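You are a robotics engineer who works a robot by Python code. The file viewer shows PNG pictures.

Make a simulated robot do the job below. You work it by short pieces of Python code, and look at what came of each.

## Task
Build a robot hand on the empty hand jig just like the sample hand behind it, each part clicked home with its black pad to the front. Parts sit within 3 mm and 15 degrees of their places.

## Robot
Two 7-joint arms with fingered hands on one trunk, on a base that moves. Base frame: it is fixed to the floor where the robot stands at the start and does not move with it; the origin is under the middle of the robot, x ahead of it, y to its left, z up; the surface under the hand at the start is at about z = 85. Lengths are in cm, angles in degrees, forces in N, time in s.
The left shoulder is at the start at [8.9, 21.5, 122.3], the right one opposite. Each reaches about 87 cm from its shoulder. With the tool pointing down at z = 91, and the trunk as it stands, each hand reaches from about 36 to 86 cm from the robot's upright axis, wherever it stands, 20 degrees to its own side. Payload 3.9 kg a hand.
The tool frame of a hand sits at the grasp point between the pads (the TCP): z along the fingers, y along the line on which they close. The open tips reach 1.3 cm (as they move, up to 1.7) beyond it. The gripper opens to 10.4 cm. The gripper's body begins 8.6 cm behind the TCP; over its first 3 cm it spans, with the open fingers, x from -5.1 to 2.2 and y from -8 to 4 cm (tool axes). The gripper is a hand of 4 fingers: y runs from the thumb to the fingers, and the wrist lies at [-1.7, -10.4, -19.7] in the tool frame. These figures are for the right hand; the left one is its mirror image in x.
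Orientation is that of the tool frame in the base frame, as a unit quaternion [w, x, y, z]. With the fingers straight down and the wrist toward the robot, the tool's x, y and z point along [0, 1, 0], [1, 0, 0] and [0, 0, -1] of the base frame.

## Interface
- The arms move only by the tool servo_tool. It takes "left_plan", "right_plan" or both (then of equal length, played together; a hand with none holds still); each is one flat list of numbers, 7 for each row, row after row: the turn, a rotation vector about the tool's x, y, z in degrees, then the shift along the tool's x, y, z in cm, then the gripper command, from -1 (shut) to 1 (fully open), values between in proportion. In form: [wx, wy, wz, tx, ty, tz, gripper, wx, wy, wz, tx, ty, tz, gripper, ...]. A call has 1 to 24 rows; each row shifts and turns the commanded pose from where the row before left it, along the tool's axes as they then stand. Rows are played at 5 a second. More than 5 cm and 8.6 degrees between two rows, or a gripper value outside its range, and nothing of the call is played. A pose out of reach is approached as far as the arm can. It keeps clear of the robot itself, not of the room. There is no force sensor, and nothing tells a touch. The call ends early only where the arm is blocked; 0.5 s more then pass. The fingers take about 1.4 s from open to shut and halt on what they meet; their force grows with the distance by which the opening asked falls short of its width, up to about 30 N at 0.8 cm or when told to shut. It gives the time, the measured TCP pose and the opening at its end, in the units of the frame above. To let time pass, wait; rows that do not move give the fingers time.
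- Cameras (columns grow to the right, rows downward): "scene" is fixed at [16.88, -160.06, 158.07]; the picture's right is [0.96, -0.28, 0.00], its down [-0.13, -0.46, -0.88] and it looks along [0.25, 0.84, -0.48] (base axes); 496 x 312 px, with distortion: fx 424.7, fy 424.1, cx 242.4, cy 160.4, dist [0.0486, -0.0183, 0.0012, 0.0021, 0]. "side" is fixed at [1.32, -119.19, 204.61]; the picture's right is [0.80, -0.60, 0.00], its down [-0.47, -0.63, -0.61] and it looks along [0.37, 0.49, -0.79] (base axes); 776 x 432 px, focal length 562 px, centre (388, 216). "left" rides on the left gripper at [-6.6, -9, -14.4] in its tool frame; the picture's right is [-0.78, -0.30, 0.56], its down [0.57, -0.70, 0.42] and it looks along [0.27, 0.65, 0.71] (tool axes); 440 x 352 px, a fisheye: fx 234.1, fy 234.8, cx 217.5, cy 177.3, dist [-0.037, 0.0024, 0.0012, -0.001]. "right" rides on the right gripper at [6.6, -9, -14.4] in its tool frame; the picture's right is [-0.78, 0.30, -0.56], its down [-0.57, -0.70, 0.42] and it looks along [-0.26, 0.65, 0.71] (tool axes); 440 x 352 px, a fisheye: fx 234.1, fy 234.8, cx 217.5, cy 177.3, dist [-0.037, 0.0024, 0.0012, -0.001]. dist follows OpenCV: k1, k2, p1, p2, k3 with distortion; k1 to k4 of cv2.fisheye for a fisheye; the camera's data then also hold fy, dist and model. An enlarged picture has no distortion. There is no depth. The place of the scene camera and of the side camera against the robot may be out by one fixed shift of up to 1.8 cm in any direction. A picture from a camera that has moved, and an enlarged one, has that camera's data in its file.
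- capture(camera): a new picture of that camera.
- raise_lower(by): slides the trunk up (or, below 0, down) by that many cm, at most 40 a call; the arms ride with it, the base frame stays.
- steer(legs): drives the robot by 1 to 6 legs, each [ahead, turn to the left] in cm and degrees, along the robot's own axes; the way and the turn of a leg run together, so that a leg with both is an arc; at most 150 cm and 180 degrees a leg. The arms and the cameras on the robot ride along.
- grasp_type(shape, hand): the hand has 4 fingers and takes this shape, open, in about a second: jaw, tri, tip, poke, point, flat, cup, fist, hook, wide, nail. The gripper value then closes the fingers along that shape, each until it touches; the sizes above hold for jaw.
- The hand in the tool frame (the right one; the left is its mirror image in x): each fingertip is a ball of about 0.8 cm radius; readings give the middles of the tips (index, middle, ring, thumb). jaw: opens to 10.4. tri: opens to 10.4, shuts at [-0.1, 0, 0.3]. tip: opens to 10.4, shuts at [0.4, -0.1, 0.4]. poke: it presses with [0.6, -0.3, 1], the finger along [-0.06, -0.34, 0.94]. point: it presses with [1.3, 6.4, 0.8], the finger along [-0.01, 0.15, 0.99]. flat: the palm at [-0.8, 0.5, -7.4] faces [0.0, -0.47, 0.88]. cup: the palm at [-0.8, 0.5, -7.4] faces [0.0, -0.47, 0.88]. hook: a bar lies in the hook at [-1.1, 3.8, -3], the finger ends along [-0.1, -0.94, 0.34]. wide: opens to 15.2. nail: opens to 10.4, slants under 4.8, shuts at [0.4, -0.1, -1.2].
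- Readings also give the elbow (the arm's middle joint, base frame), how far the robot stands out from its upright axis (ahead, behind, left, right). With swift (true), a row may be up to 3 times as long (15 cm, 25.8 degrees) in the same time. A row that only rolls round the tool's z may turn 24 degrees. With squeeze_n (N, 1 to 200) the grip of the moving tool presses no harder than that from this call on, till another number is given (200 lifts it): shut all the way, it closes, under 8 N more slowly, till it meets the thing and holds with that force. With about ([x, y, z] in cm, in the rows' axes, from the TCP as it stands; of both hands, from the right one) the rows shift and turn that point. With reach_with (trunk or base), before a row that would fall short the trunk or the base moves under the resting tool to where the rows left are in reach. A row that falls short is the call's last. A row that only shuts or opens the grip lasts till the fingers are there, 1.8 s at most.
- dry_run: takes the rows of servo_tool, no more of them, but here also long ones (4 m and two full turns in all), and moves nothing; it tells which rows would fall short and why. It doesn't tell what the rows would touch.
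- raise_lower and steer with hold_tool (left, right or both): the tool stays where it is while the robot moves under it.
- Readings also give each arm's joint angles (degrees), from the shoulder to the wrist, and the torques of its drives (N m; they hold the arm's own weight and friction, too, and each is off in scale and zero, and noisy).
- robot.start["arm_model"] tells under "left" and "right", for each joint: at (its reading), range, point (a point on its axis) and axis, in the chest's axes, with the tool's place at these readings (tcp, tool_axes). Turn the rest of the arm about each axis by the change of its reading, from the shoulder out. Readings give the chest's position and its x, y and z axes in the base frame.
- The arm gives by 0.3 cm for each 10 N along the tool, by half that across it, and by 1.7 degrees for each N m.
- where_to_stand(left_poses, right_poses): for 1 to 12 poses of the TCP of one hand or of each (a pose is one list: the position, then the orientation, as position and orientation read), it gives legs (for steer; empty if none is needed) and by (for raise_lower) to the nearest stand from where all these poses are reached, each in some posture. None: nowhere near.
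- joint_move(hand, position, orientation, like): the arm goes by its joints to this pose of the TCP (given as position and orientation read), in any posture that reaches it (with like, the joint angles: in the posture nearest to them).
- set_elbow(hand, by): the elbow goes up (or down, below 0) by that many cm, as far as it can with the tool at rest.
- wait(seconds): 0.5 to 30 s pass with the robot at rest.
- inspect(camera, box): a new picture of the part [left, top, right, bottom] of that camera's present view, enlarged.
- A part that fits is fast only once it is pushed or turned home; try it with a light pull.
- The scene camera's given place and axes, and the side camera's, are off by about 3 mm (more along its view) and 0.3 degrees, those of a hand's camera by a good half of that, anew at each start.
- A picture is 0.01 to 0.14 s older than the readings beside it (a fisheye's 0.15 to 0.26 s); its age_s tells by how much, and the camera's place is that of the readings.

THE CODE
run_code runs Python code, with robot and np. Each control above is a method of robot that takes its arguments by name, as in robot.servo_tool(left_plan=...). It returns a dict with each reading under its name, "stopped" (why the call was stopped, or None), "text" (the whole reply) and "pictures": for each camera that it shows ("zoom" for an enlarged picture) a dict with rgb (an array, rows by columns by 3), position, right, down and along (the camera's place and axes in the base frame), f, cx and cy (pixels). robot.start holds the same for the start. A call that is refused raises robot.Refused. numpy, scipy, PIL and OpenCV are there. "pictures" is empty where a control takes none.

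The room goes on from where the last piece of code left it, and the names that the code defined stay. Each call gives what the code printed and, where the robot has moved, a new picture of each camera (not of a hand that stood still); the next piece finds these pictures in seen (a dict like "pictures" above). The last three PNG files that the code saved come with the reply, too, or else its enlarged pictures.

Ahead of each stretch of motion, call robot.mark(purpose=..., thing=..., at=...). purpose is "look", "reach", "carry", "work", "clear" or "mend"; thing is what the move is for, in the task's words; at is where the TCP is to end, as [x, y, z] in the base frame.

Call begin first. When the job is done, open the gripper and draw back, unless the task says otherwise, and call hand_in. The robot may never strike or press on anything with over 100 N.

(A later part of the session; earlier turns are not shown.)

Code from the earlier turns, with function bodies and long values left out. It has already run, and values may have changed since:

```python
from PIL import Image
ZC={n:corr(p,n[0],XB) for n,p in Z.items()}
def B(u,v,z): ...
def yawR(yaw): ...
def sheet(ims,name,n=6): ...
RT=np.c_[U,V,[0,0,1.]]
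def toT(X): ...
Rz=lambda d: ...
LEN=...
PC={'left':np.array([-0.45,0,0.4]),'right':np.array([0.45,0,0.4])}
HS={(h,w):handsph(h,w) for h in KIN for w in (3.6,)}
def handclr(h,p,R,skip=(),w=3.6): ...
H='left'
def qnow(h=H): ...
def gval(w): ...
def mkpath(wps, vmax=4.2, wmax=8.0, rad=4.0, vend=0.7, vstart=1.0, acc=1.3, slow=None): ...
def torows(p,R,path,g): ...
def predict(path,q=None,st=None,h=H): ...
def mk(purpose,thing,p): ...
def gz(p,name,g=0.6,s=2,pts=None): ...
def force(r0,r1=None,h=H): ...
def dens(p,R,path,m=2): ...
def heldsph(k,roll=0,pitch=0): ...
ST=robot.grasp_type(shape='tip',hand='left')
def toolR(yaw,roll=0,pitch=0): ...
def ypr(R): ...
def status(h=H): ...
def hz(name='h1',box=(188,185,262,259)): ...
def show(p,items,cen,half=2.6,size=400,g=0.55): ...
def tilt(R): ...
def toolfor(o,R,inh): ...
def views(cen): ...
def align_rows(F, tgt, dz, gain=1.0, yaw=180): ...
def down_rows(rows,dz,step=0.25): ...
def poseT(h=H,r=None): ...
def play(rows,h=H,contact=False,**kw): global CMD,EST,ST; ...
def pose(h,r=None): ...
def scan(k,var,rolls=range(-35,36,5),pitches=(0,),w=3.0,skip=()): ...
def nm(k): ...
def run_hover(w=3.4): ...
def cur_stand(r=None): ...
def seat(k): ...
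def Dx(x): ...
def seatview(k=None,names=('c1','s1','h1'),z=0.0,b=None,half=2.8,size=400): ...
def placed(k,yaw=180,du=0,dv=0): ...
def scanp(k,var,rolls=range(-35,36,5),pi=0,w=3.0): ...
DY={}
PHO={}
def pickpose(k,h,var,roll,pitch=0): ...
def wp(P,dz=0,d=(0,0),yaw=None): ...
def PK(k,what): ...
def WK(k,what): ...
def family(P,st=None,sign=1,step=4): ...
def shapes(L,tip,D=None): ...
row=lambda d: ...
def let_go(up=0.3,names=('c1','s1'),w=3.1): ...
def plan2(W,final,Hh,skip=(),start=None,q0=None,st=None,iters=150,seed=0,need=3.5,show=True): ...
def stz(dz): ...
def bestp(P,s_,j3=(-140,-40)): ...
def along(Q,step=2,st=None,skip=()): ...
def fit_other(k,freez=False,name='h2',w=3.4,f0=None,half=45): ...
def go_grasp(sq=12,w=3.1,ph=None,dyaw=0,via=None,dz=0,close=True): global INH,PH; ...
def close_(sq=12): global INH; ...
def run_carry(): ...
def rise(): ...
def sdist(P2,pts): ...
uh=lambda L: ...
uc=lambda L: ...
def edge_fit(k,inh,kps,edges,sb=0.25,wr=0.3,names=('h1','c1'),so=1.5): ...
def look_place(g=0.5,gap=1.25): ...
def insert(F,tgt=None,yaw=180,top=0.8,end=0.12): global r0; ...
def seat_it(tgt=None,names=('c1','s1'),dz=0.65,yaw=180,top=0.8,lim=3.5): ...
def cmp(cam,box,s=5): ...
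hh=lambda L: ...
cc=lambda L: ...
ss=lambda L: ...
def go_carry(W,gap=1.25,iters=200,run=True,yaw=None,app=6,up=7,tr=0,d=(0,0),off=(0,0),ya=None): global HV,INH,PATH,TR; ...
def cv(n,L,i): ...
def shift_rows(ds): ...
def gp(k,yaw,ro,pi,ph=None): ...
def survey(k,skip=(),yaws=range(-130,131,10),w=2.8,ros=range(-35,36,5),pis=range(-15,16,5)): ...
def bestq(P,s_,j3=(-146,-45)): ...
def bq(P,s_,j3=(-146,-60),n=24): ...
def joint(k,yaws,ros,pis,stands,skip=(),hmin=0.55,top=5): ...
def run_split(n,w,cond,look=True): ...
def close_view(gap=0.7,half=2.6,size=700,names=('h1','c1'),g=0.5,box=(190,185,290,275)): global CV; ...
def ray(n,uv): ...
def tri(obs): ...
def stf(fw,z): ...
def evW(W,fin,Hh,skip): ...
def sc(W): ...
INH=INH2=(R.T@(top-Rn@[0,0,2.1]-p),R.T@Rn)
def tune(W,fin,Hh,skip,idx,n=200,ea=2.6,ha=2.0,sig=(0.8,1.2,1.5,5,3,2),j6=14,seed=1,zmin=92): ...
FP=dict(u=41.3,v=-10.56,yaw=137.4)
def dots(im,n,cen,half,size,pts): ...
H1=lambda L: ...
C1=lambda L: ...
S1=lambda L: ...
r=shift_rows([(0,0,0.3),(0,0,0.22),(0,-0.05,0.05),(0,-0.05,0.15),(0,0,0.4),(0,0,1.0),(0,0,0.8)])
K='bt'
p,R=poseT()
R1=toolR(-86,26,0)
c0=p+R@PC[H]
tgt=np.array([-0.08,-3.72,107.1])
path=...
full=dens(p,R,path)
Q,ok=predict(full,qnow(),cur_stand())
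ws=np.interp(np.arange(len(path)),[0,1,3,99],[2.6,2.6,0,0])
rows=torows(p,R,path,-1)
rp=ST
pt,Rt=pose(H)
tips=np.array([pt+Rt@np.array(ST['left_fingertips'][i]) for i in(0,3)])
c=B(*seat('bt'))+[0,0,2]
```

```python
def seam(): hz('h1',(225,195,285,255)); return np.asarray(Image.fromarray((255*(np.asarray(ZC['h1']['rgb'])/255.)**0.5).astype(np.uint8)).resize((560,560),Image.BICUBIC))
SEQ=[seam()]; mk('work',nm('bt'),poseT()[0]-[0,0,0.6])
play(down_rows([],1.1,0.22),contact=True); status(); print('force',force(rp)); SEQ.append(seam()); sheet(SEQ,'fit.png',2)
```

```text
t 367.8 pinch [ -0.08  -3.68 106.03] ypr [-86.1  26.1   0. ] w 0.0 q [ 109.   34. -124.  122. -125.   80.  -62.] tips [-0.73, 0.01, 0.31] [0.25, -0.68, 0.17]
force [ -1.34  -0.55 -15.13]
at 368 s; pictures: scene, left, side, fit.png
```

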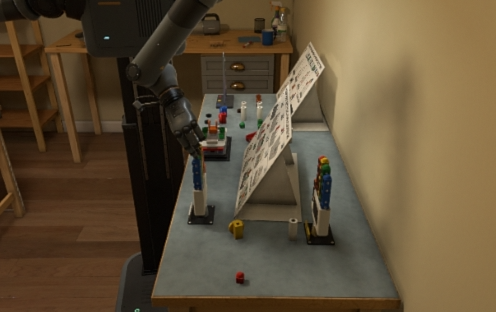

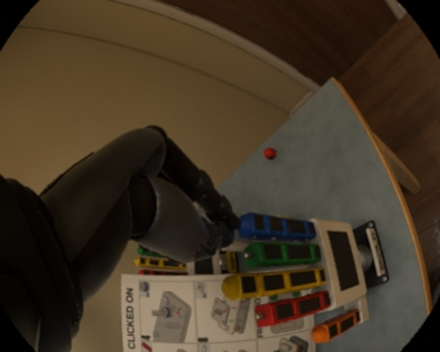

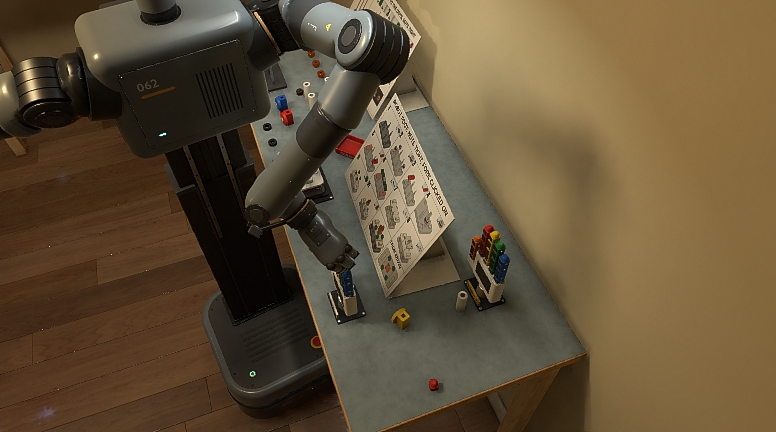

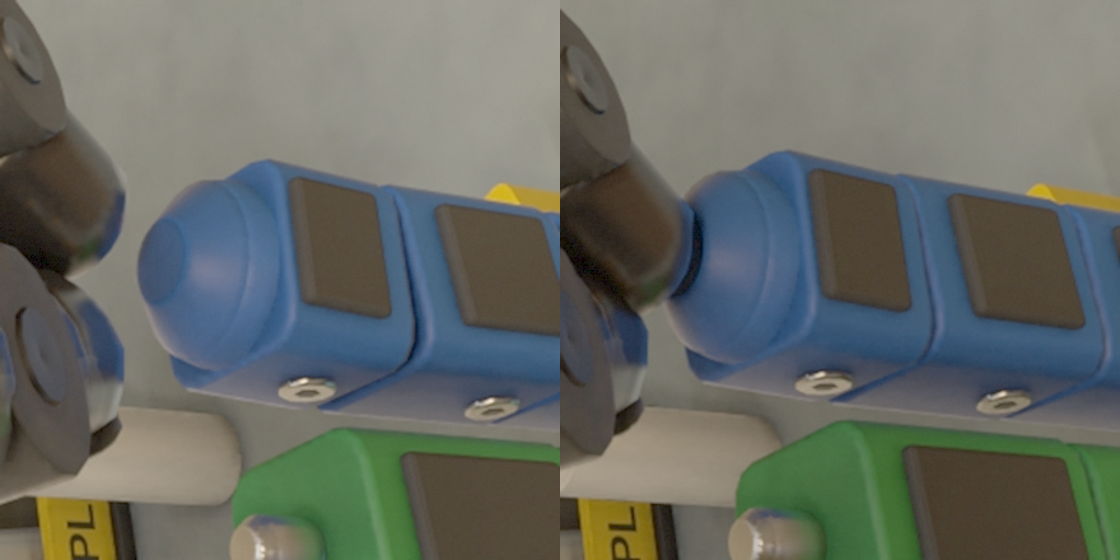

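```python
mk('clear',nm('bt'),poseT()[0]+[0,-0.5,3]); r=shift_rows([(0,0,0.6),(0,0,0.9),(0,-0.5,1.5)]); r[2,6]=gval(1.2); play(r); status()
hz('h1',(240,198,300,258)); Image.fromarray((255*(np.asarray(ZC['h1']['rgb'])/255.)**0.5).astype(np.uint8)).resize((700,700),Image.BICUBIC).save('fit.png')
scan('rt',2,range(-10,21,5),[-5,0,5]); scanp('rt',2,range(-10,21,5)); family(pickpose('rt',H,2,5,0))
```

```text
t 369.0 pinch [ -0.06  -4.19 109.04] ypr [-86.1  26.1   0.1] w 1.07 q [ 113.   38. -123.  124. -122.   80.  -65.] tips [-0.76, 1.25, 0.39] [-0.02, -1.37, 0.34]
rt v2 yaw -98 p-5: -10:7.8sample -5:7.8sample 0:7.8board1 5:7.8board1 10:7.5col_b 15:6.4col_b 20:5.5col_b
rt v2 yaw -98 p0: -10:7.8sample -5:7.8sample 0:7.8sample 5:7.8sample 10:7.8sample 15:7.7col_b 20:6.9col_b
rt v2 yaw -98 p5: -10:7.8sample -5:7.8sample 0:7.8sample 5:7.8sample 10:7.8sample 15:7.8sample 20:7.8sample
rt place v2: -10:1.2col_y -5:1.2col_y 0:1.2col_y 5:1.2col_y 10:1.2col_y 15:1.1col_y 20:1.1col_y
   [  78.   24. -143.   47. -119.   11.  -85.] 6.8 board1 22.5
   [  72.   31. -126.   48. -122.   16. -101.] 6.8 board1 23.7
   [  64.   37. -105.   49. -128.   21. -114.] 6.8 board1 24.2
   [  46.   38.  -67.   51. -141.   30. -137.] 3.5 board1 22.3
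   [  27.   25.  -21.   53. -160.   38. -166.] 2.0 board1 16.0
at 369 s; pictures: scene, left, side, fit.png
```

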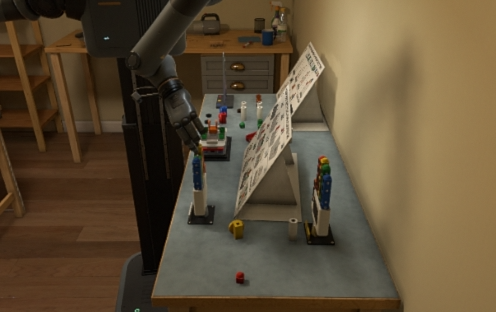

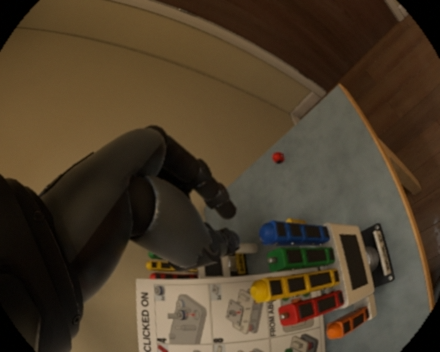

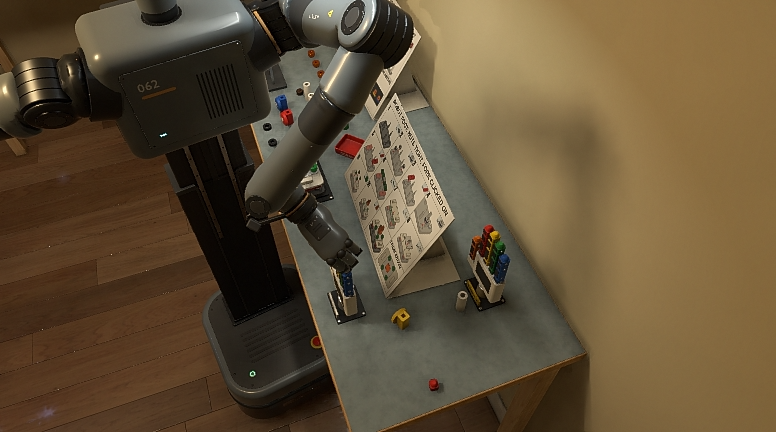

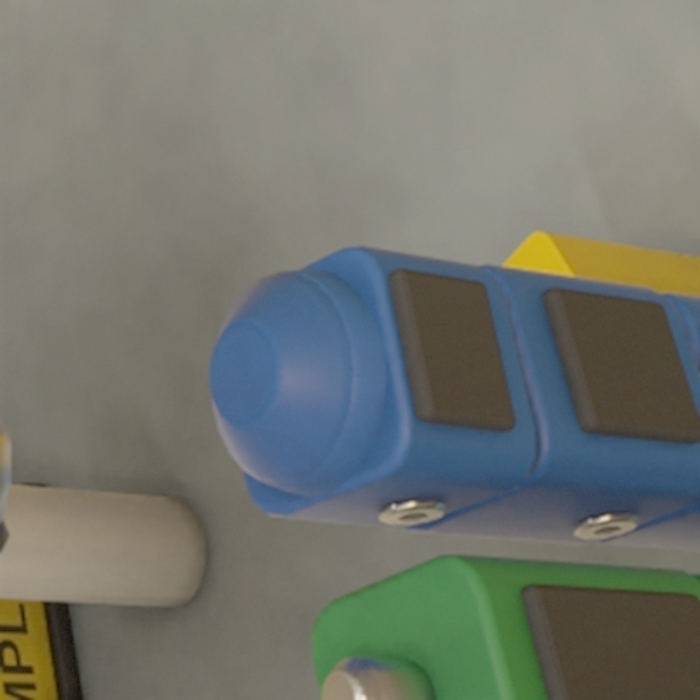

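```python
placed('bt',178) if False else None; PHO['rt']=1.1; DY['rt']=4
K,VAR,RO,PI='rt',2,6,0; fin=pickpose(K,H,VAR,RO,PI)
W=[(2.5,-12,109,-88,20,0),(9.5,-23,99,-92,10,0),wp(fin,6,yaw=-94),wp(fin,3.2,yaw=-94)]
PATH,Q=tune(W,fin,HS[(H,3.6)],(K,'table'),[0,1],n=30,ha=3.5,ea=3.5)
```

```text
score 1.36 rows 10 self 14.6 jm 17
[[2, -12, 109, -88, 20, 0], [10, -23, 99, -92, 10, 0], [12, -26, 92, -94, 6, 0], [12, -26, 89, -94, 6, 0]]
6.8bo 6.8bo 6.8bo 6.8bo 6.8bo 6.8bo 6.8bo 6.8bo 6.8bo 6.8bo 6.8bo 6.8bo
[2.3 2.4 3.7 6.3 7.8 7.8 7.8 7.8 7.8 7.8 7.8 7.8]
[[ 113.   38. -124.  123. -123.   78.  -66.]
 [ 111.   46. -127.  114. -127.   63.  -76.]
 [ 100.   46. -129.   93. -132.   43.  -83.]
 [  85.   38. -130.   65. -126.   22.  -92.]
 [  78.   33. -129.   54. -125.   18.  -94.]] [  74.   30. -130.   48. -123.   16.  -95.]
at 369 s; pictures: none, as the robot has not moved
```

```python
run_hover(3.4); a=fit_other('rt',True,half=40,f0=FP)
```

```text
t 371.5 pinch [ 11.62 -25.92  89.18] ypr [-93.9   5.9  -0.1] w 3.35 q [  77.   36. -125.   56. -127.   20.  -97.] tips [-0.97, 2.45, 0.46] [-0.01, -2.5, 0.26]
seen at [ 11.46 -25.98  82.18] map [ 11.5 -26.   82. ] cost 80
rt seen at [ 11.4  -25.93  82.79   0.12] map [ 11.46 -25.98  82.18] cost 106
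at 372 s; pictures: scene, left, side, fit.png
```

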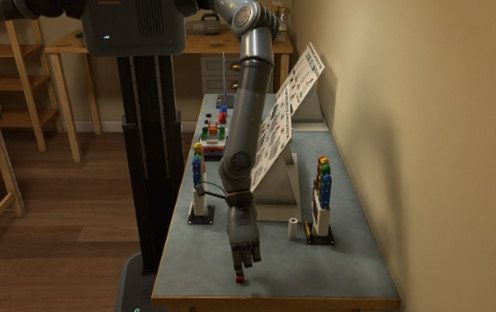

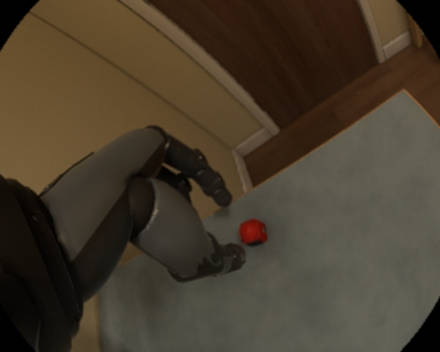

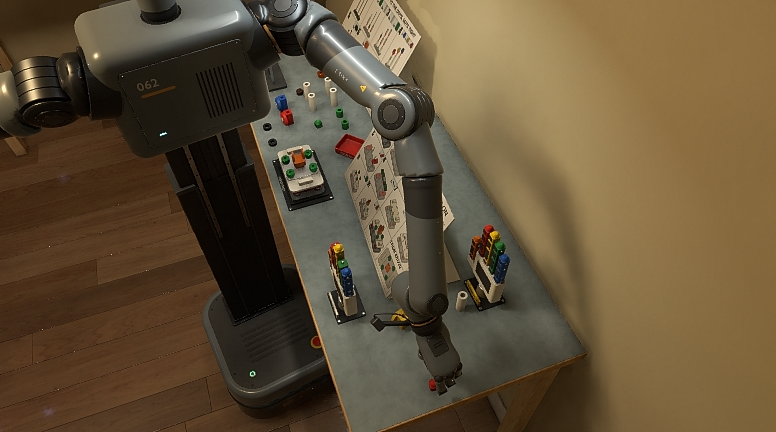

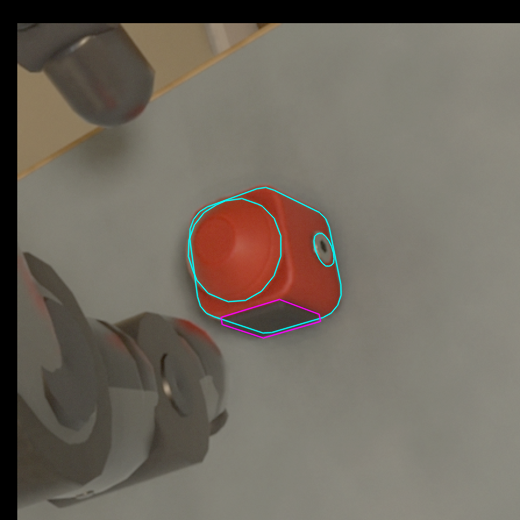

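```python
PHO['rt']=1.02; FP=dict(u=11.44,v=-25.96,yaw=82.4); go_grasp(dyaw=4,dz=0.05)
INH=INH2; TR=0; HV=toolfor(seat(K)+[0,0.15,1.3],Rz(180),INH); print(ypr(HV[1]))
W=[(11.2,-25,93,-90,6,0),(7,-13,109,-55,5,2),(2,0,113.5,-15,3,2),wp(HV,4,yaw=0),wp(HV,0,yaw=0)]
PATH,Q=tune(W,HV,heldsph(K,RO,PI),(K,'table'),[1,2],n=60,ha=2.0,ea=3.5)
```

```text
rows 3 ik True arm 6.8 board1 self 23.5 hand 7.8 sample @0 jm 22 q [  72.   31. -125.   48. -125.   17.  -99.]
t 373.6 pinch [ 11.46 -25.9   85.92] ypr [-93.6   6.    0. ] w 2.04 q [  72.   32. -122.   49. -126.   19. -100.] tips [-0.73, 1.42, 0.39] [0.03, -1.6, 0.15]
in hand: shift [ 0.07 -0.02  0.03] yaw,tilt [82.2 -2.2 -0.2] was [82.4  0.  -0. ] cost 59
[ 4.3   3.83 -0.33]
score 1.34 rows 16 self 17.3 jm 21
[[11, -25, 93, -90, 6, 0], [7, -13, 109, -55, 5, 2], [2, 0, 114, -15, 3, 2], [0, 4, 111, 4, 4, 0], [0, 4, 107, 4, 4, 0]]
6.8bo 6.8bo 6.8bo 6.8bo 6.8bo 6.8bo 6.8bo 6.8bo 6.8bo 6.8bo 6.8bo 6.8bo 6.8bo 6.8bo 6.8bo 6.8bo 6.8bo 6.8bo
[7.8 7.8 7.8 7.8 7.8 7.8 7.8 6.9 5.6 5.3 4.8 4.4 3.5 2.4 1.3 0.7 0.7 0.7]
[[  73.   34. -122.   52. -127.   20.  -98.]
 [  84.   45. -121.   75. -130.   34.  -89.]
 [  96.   56. -119.  100. -123.   59.  -73.]
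 [ 103.   60. -115.  113. -112.   77.  -55.]
 [ 103.   58. -112.  120. -101.   89.  -32.]
 [ 100.   53. -110.  120.  -90.   94.   -9.]
 [  94.   47. -112.  116.  -89.   92.    1.]] [  93.   46. -112.  115.  -90.   91.    1.]
at 374 s; pictures: scene, left, side, fit.png
```

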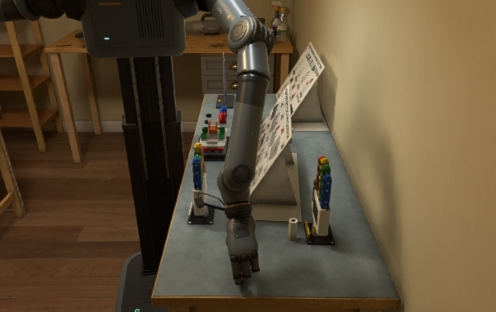

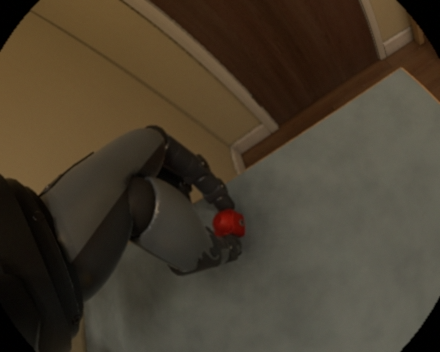

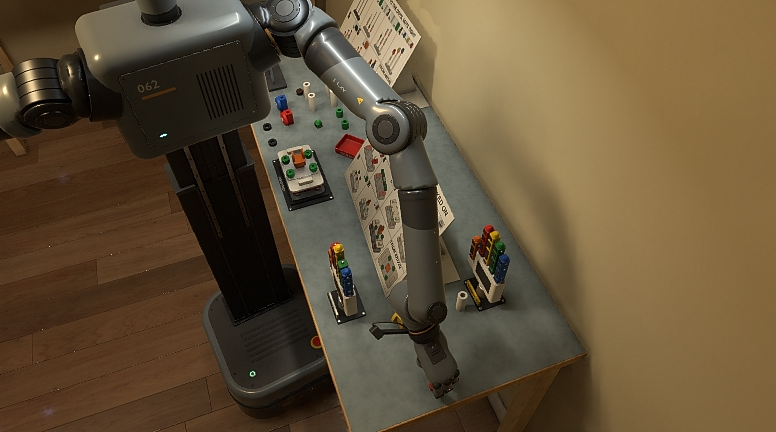

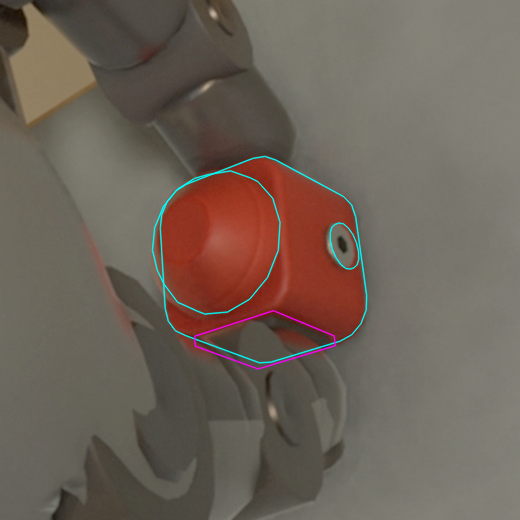

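```python
HV=toolfor(seat(K)+[0,0.1,2.0],Rz(180),INH); W=[(11.2,-25,93,-90,6,0),(7,-13,109,-55,5,2),(2,0,113.5,-15,3,2),wp(HV,3.3,yaw=0),wp(HV,0,yaw=0)]
PATH,Q,ok,e,hc,full=evW(W,HV,heldsph(K,RO,PI),(K,'table')); print(ok,hc.min(),e.min())
run_carry(); close_view(1.2,half=2.8,size=660,names=('h1','c1','s1'),box=(195,190,305,290))
```

```text
True 0.6568081872081719 6.8
t 377.3 pinch [ -0.08   3.88 107.39] ypr [ 4.4  3.9 -0.5] w 1.85 q [  92.   47. -110.  115.  -90.   93.    1.] tips [-0.73, 1.42, 0.39] [-0.03, -1.58, 0.27]
at 377 s; pictures: scene, left, side, fit.png
```

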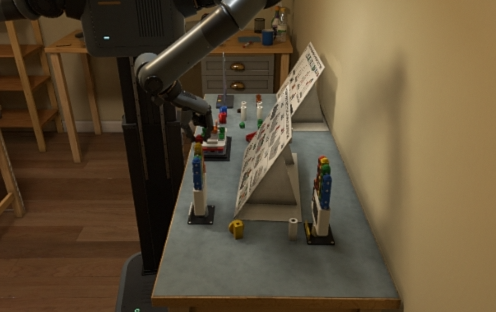

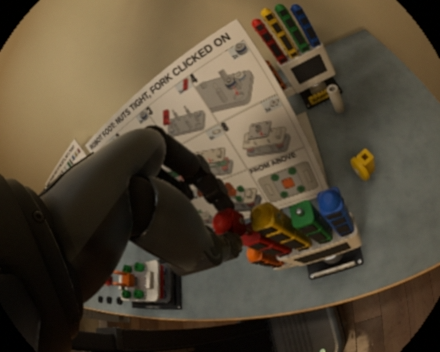

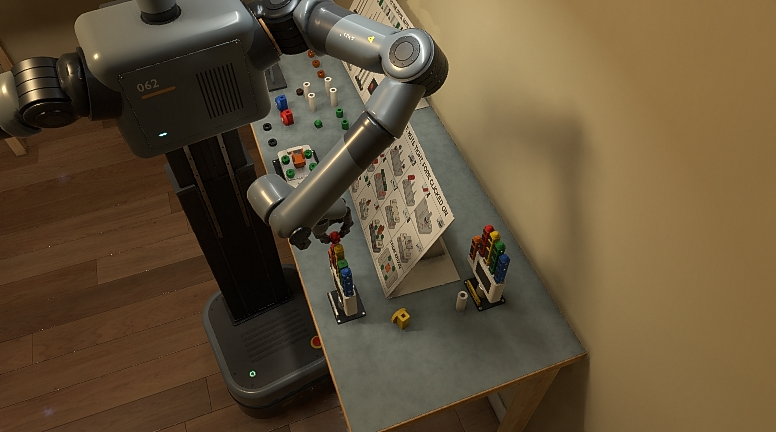

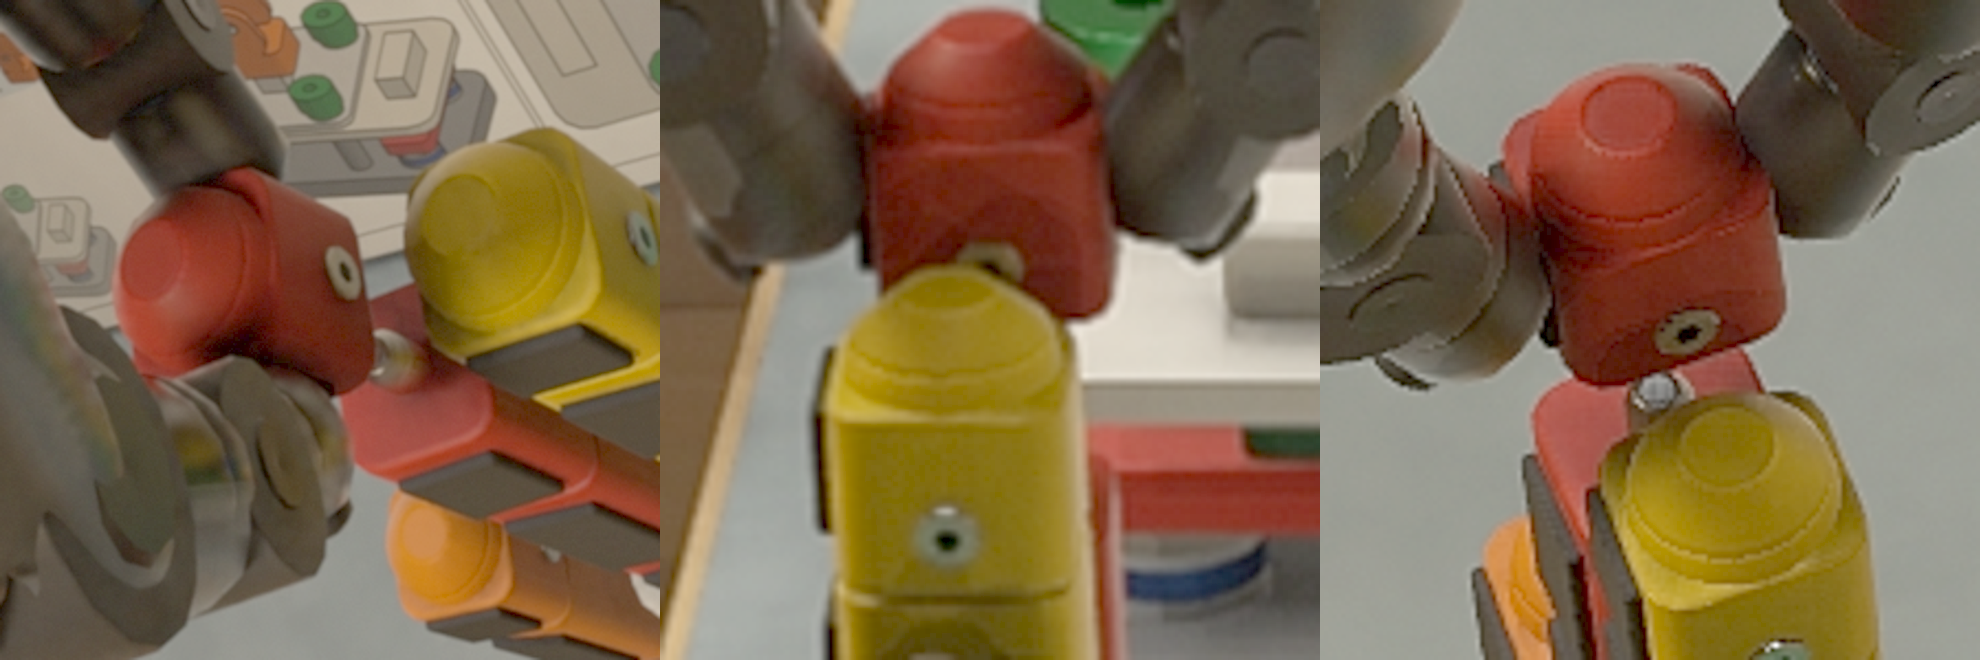

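```python
H1=lambda L:cv('h1',L,0); C1=lambda L:cv('c1',L,1); S1=lambda L:cv('s1',L,2)
print('dome rt',tri([('c1',C1([(981,26)])[0]),('s1',S1([(1628,113)])[0])]),'riv',tri([('c1',C1([(990,271)])[0]),('s1',S1([(1688,332)])[0])]))
print('dome yt',tri([('c1',C1([(950,297)])[0]),('s1',S1([(1727,445)])[0])]),seat('yt'))
for Ht in(2.4,):
    KP=[('h1',('p',(0,0,Ht)),H1([(148,262)])[0]),('h1',PK(K,'rivR'),H1([(345,271)])[0]),('h1',WK('rm','top'),H1([(374,352)])[0]),('h1',WK('yt','rivR'),H1([(644,238)])[0]),
     ('c1',('p',(0,0,Ht)),C1([(981,26)])[0]),('c1',PK(K,'rivR'),C1([(990,271)])[0]),('c1',WK('yt','rivR'),C1([(947,540)])[0]),
     ('s1',('p',(0,0,Ht)),S1([(1628,113)])[0]),('s1',PK(K,'rivR'),S1([(1688,332)])[0]),('s1',WK('rm','top'),S1([(1658,392)])[0])]
    ED=[('h1',None,'body',H1([(243,167),(300,194),(343,219),(368,290),(373,360),(347,391)])),('h1','rm','body',H1([(400,288),(345,410),(362,467)])),
     ('c1',None,'body',C1([(873,200),(880,280),(1112,230),(1114,290),(1085,319)])),('c1','rm','body',C1([(1115,520),(1122,630)])),('c1','yt','body',C1([(834,480),(1085,480)])),
     ('s1',None,'body',S1([(1503,150),(1563,355),(1610,384),(1700,360),(1783,315),(1778,240),(1700,65)])),('s1','rm','body',S1([(1533,415),(1560,384),(1745,352)]))]
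    F=edge_fit(K,INH,KP,ED,wr=0.1,names=('h1','c1','s1'))
```

```text
dome rt (array([  0.08,   3.96, 108.64]), [array([ 0.9, -0.3]), array([-0.8,  0.5])]) riv (array([  0.15,   2.9 , 106.87]), [array([ 0.6, -0.2]), array([-0.4,  0.2])])
dome yt (array([  0.02,   1.29, 107.43]), [array([ 0.9, -0.3]), array([-0.7,  0.4])]) [  0.02   1.24 105.14]
part-seat [0.12 0.22 1.85] yaw,tilt u,v [-176.2   -0.8    1.6] bias [-0.05 -0.03  0.06] px [-1.5 -0.5 -0.   0.4  0.6  0.2] cost 27.0 res [0.4, -1.2, 0.1, 0.5, 0.3, 0.2, 1.3, 1.0, 0.3, -1.5, 0.5, 1.1, -0.5, 1.0, -0.6, -0.6, 0.8, 0.9, 0.2, -0.3, 1.2, 0.3, -0.7, 0.3, 0.1, 0.5, -0.5, -2.0, 1.0, 0.2, -0.1, -0.9, 0.1, 0.4, -0.6, -0.3, -0.8, 0.9, -0.3, 0.1, -0.6, 0.2, 0.5, 0.4, 0.5, 1.3, -0.7, -0.4]
at 377 s; pictures: fit.png
```

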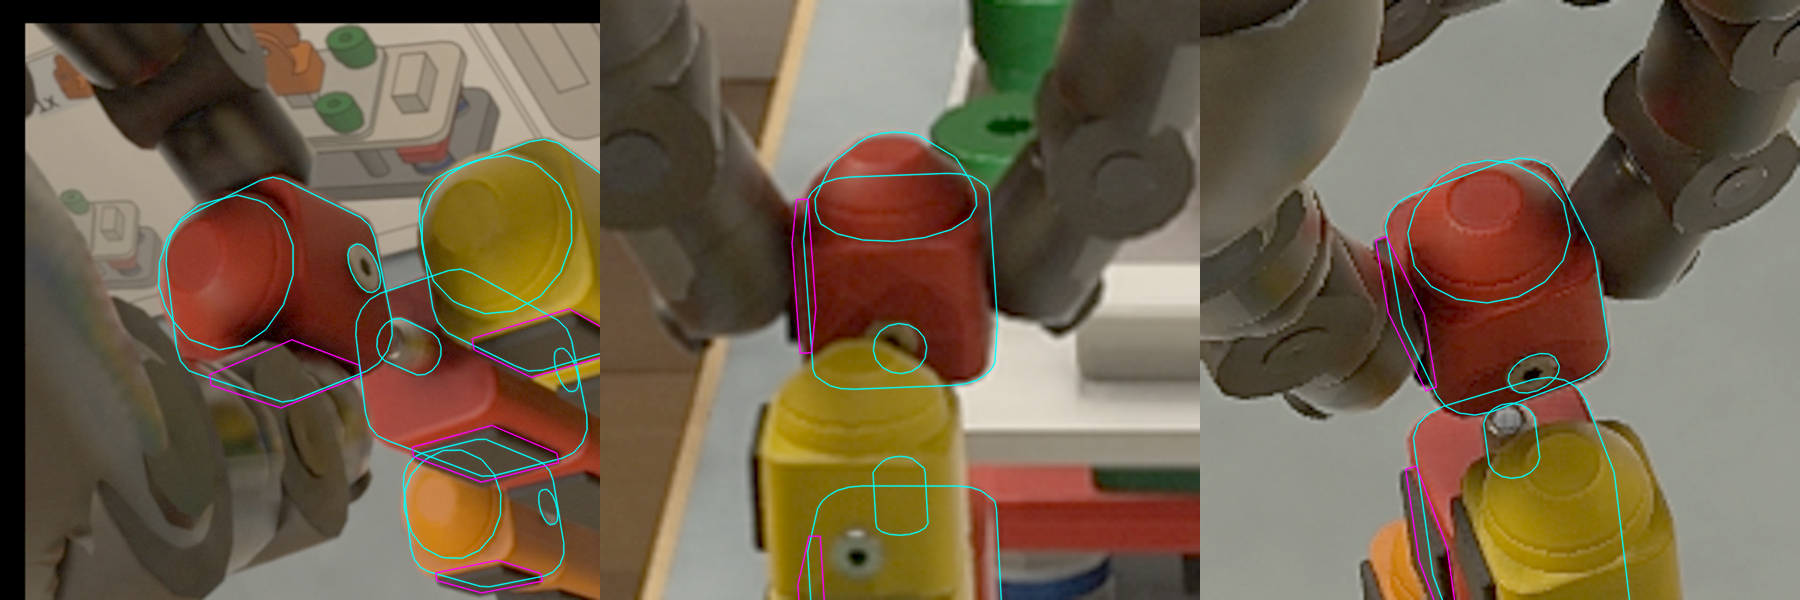

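```python
F['o']=F['o']+[-0.01,-0.025,0]; mk('carry',nm(K),poseT()[0]+seat(K)-F['o'])
a=align_rows(F,seat(K),1.6); play(np.r_[a,down_rows(a,0.8,0.4)],contact=True); status(); INH=F['inh']
close_view(0.5,half=2.4,size=660,names=('h1','c1','s1'),box=(195,190,295,280))
```

```text
t 378.5 pinch [ -0.19   3.66 106.35] ypr [0.6 5.5 0.1] w 1.85 q [  92.   46. -111.  114.  -92.   92.   -3.] tips [-0.73, 1.42, 0.39] [-0.03, -1.64, 0.39]
at 379 s; pictures: scene, left, side, fit.png
```

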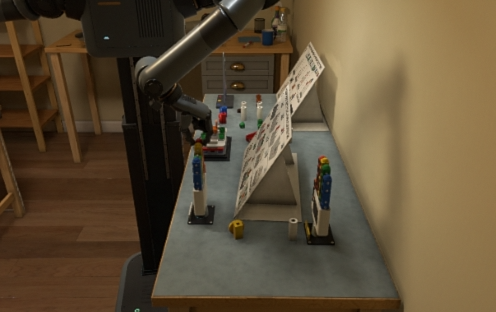

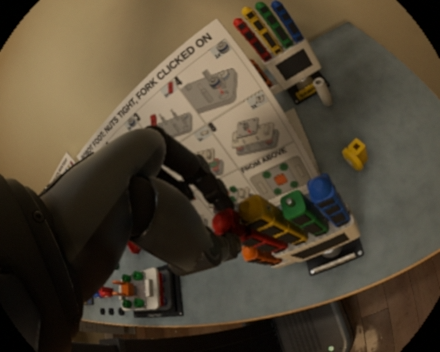

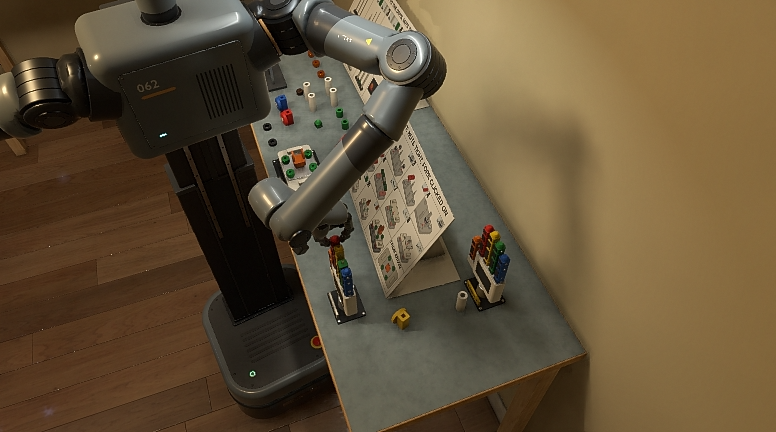

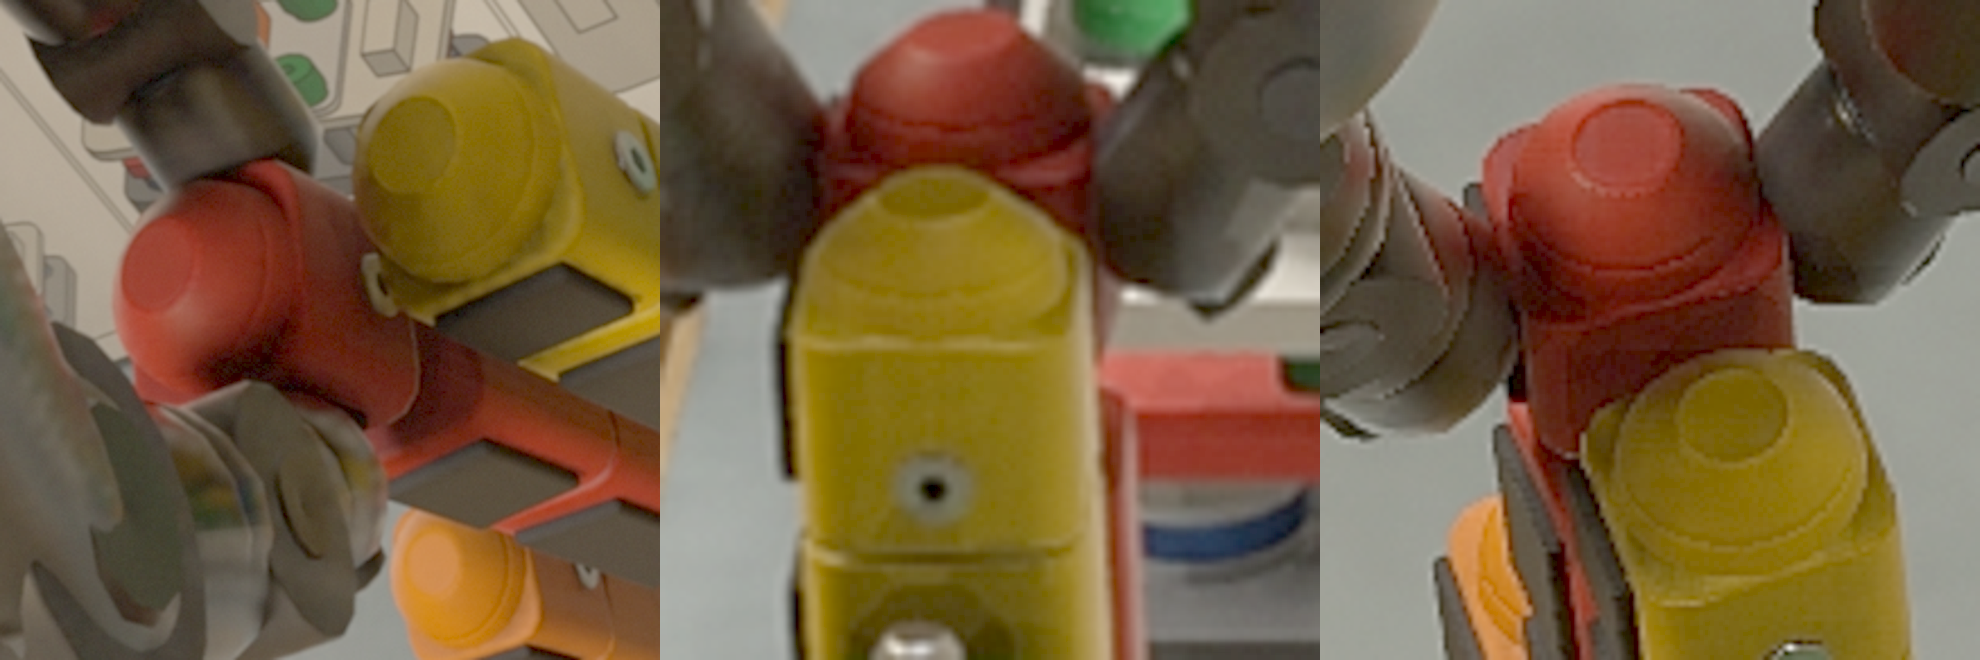

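```python
import inspect as _i
status()
```

```text
t 378.5 pinch [ -0.19   3.66 106.35] ypr [0.6 5.5 0.1] w 1.85 q [  92.   46. -111.  114.  -92.   92.   -3.] tips [-0.73, 1.42, 0.39] [-0.03, -1.64, 0.39]
at 379 s; pictures: none, as the robot has not moved
```

```python
close_view(0.8,2.6,660,('h1','c1','s1'))
print(seat('rt'), seat('yt'), F['o']-seat('rt'), tilt(F['R']))
H1=lambda L: cv('h1',L,0); C1=lambda L: cv('c1',L,1); S1=lambda L: cv('s1',L,2)
print(tri([('c1',C1([(968,30)])[0]),('s1',S1([(1625,147)])[0])]))
print(tri([('c1',C1([(932,193)])[0]),('s1',S1([(1732,415)])[0])]))
print(tri([('h1',H1([(163,262)])[0]),('c1',C1([(968,30)])[0]),('s1',S1([(1625,147)])[0])]))
pt,Rt=pose('left'); o=pt+Rt@INH[0]; R=Rt@INH[1]; print(toT(o)-seat('rt'),tilt(RT.T@R), F['b'])
```

```text
[  0.02   3.73 104.39] [  0.02   1.24 105.14] [0.11 0.2  1.85] [-176.2   -0.8    1.6]
(array([ -0.01,   3.57, 108.19]), [array([0.1, 0. ]), array([ 0.1, -0.2])])
(array([ -0.  ,   0.94, 108.09]), [array([ 0.7, -0.2]), array([-0.5,  0.3])])
(array([ -0.02,   3.63, 108.15]), [array([ 0.6, -1.1]), array([0.1, 0.3]), array([-0.5, -0.7])])
[-0.04 -0.01  0.86] [180.   0.  -0.] [-0.05 -0.03  0.06]
at 379 s; pictures: fit.png
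```

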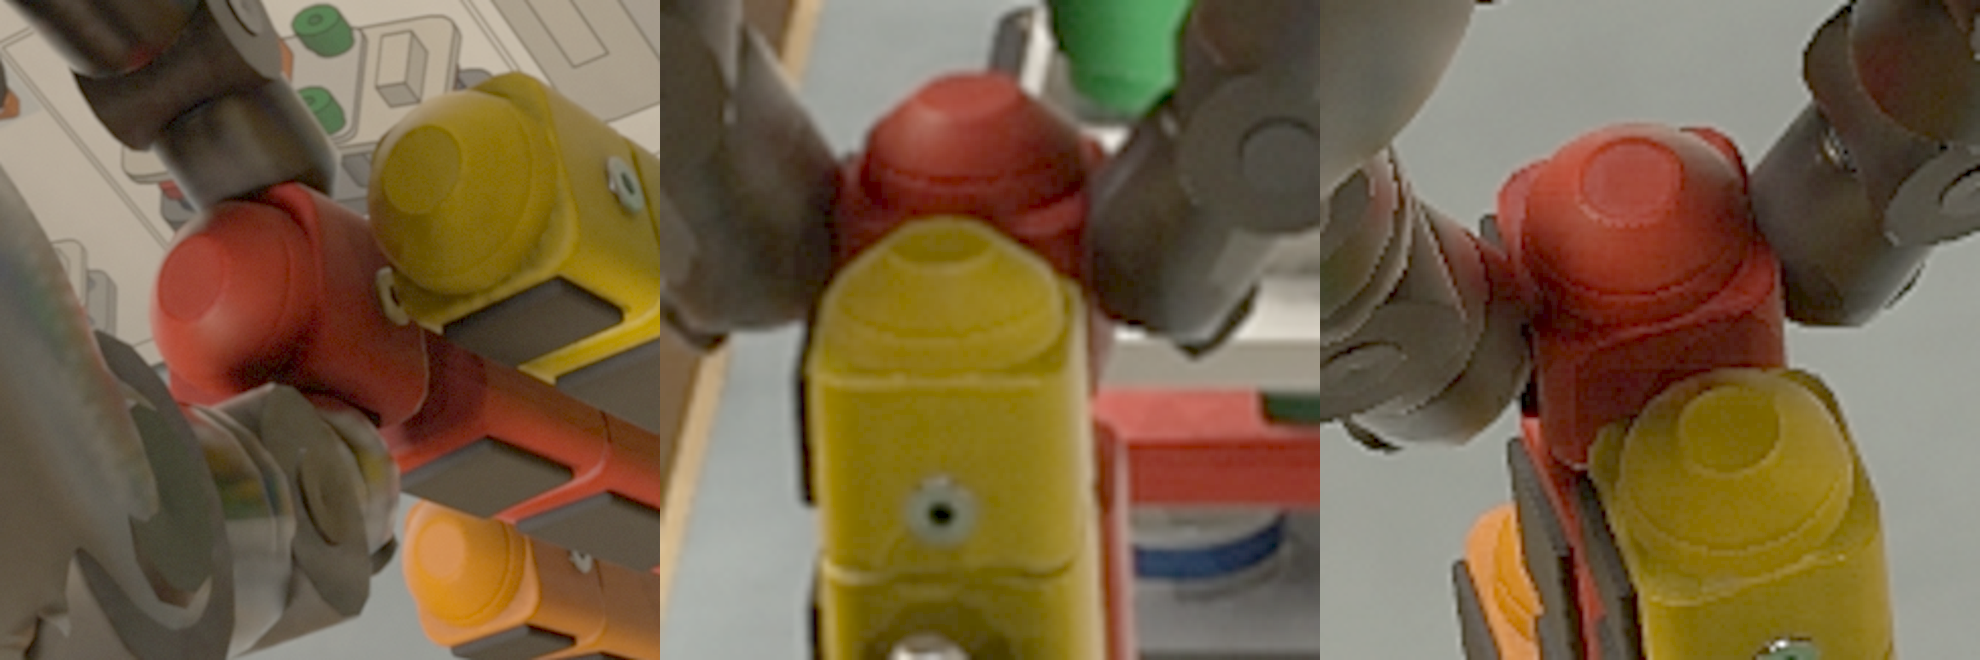

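```python
print(tri([('c1',C1([(966,95)])[0]),('s1',S1([(1632,180)])[0])]))
print(tri([('c1',C1([(940,243)])[0]),('s1',S1([(1730,432)])[0])]))
print(tri([('h1',H1([(195,285)])[0]),('c1',C1([(966,95)])[0]),('s1',S1([(1632,180)])[0])]))
print(tri([('h1',H1([(420,170)])[0]),('c1',C1([(940,243)])[0]),('s1',S1([(1730,432)])[0])]))
print(tri([('h1',H1([(195,285)])[0]),('c1',C1([(966,95)])[0])]))
print(tri([('h1',H1([(420,170)])[0]),('c1',C1([(940,243)])[0])]))
```

```text
(array([ -0.02,   3.64, 107.63]), [array([ 1.1, -0.4]), array([-0.9,  0.7])])
(array([  0.01,   1.16, 107.56]), [array([ 0.7, -0.2]), array([-0.5,  0.3])])
(array([ -0.03,   3.73, 107.57]), [array([ 1.3, -1.5]), array([ 1.1, -0.1]), array([-1.9, -0.2])])
(array([  0.02,   1.21, 107.54]), [array([2.7, 0.5]), array([ 1. , -0.4]), array([-0.7, -0.7])])
(array([ -0.07,   3.75, 107.57]), [array([0.8, 0.6]), array([ 0.4, -0.3])])
(array([  0.  ,   1.23, 107.54]), [array([1.9, 1.6]), array([ 0.8, -0.6])])
at 379 s; pictures: none, as the robot has not moved
```

```python
mk('carry',nm(K),poseT()[0]-[0,0,0.7])
rp=ST
a=shift_rows([[0.03,0,-0.23],[0,0,-0.23],[0,0,-0.22]])
play(a,contact=True); status(); print(force(rp)); r0=ST
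sheet(seatview(z=0.12,size=600),'fit.png',3)
```

```text
t 379.3 pinch [ -0.16   3.66 105.67] ypr [0.6 5.5 0.1] w 1.88 q [  92.   46. -112.  114.  -92.   91.   -3.] tips [-0.73, 1.42, 0.39] [-0.03, -1.64, 0.39]
[-0.94 -0.58 -5.63]
at 379 s; pictures: scene, left, side, fit.png
```

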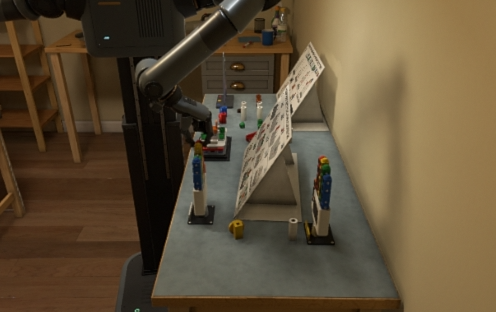

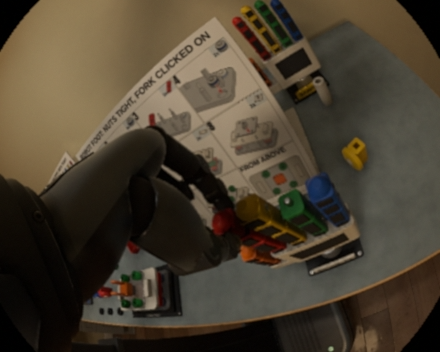

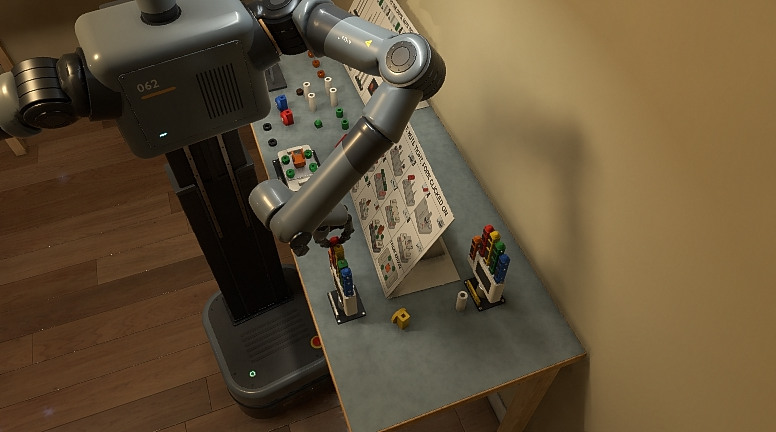

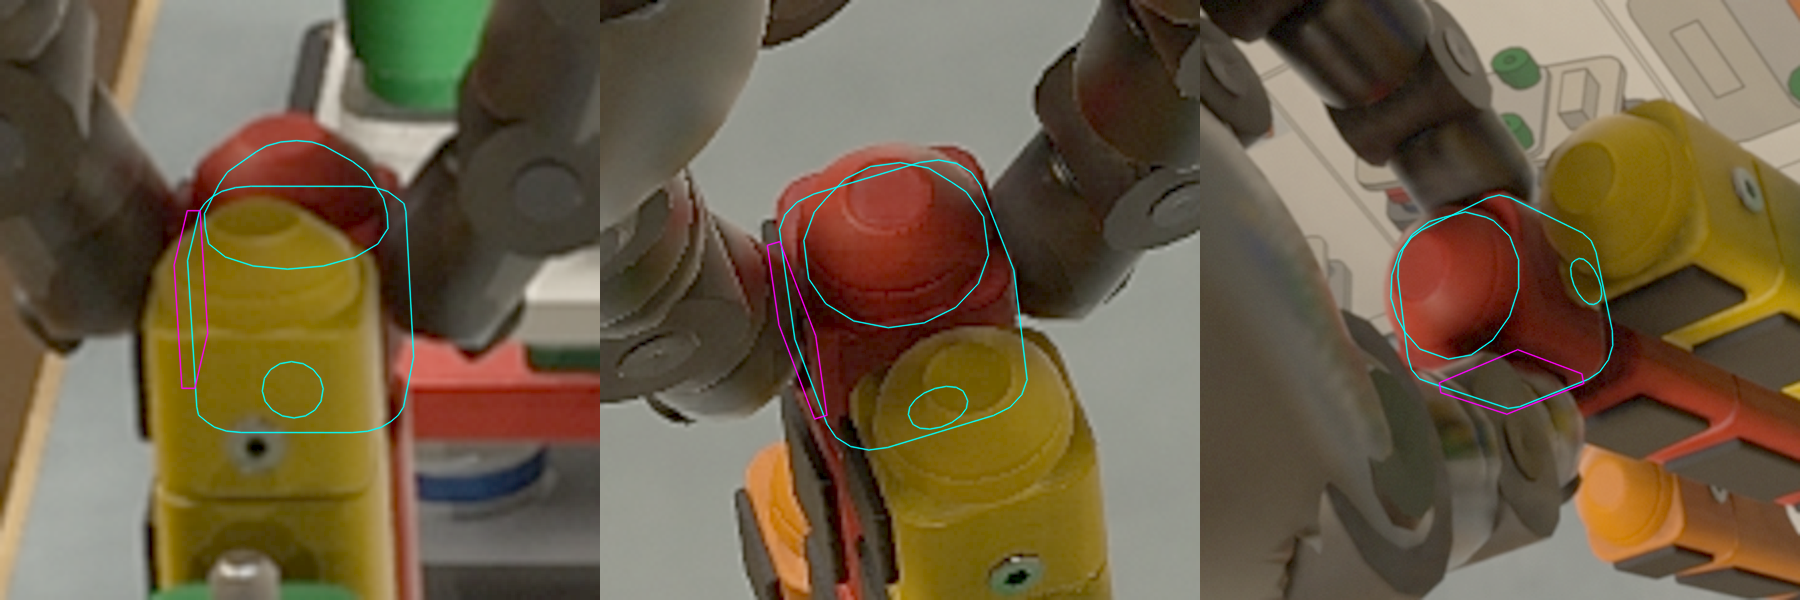

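```python
close_view(0.8,2.6,660,('h1','c1','s1'))
```

```text
at 379 s; pictures: fit.png
```

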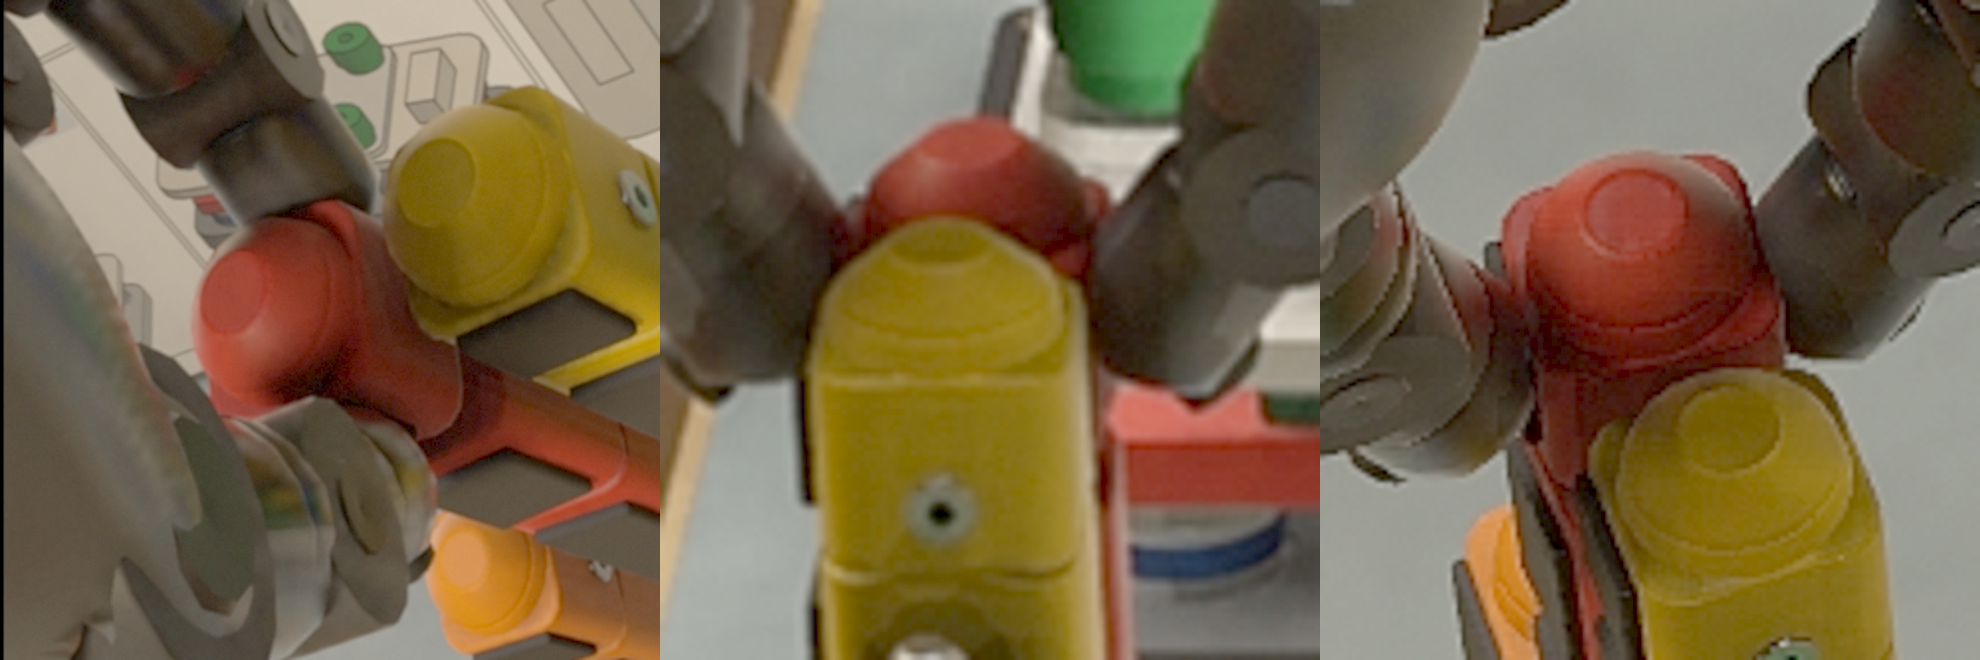

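```python
print(tri([('c1',C1([(970,143)])[0]),('s1',S1([(1637,212)])[0])]))
print(tri([('c1',C1([(940,243)])[0]),('s1',S1([(1730,432)])[0])]))
print(tri([('h1',H1([(233,298)])[0]),('c1',C1([(970,143)])[0])]))
print(tri([('h1',H1([(437,182)])[0]),('c1',C1([(940,243)])[0])]))
c=B(*seat(K))+[0,0,0.6]
sheet([show(ZC[n],[],c,1.7,900,g=0.45) for n in ('h1','s1')],'fit.png',2)
```

```text
(array([ -0.01,   3.63, 107.21]), [array([ 1. , -0.4]), array([-0.9,  0.6])])
(array([  0.01,   1.16, 107.56]), [array([ 0.7, -0.2]), array([-0.5,  0.3])])
(array([ -0.09,   3.66, 107.15]), [array([-1.7, -1.3]), array([-0.4,  0.7])])
(array([ -0.07,   1.16, 107.49]), [array([-3.5, -2.8]), array([-1. ,  1.2])])
at 379 s; pictures: fit.png
```

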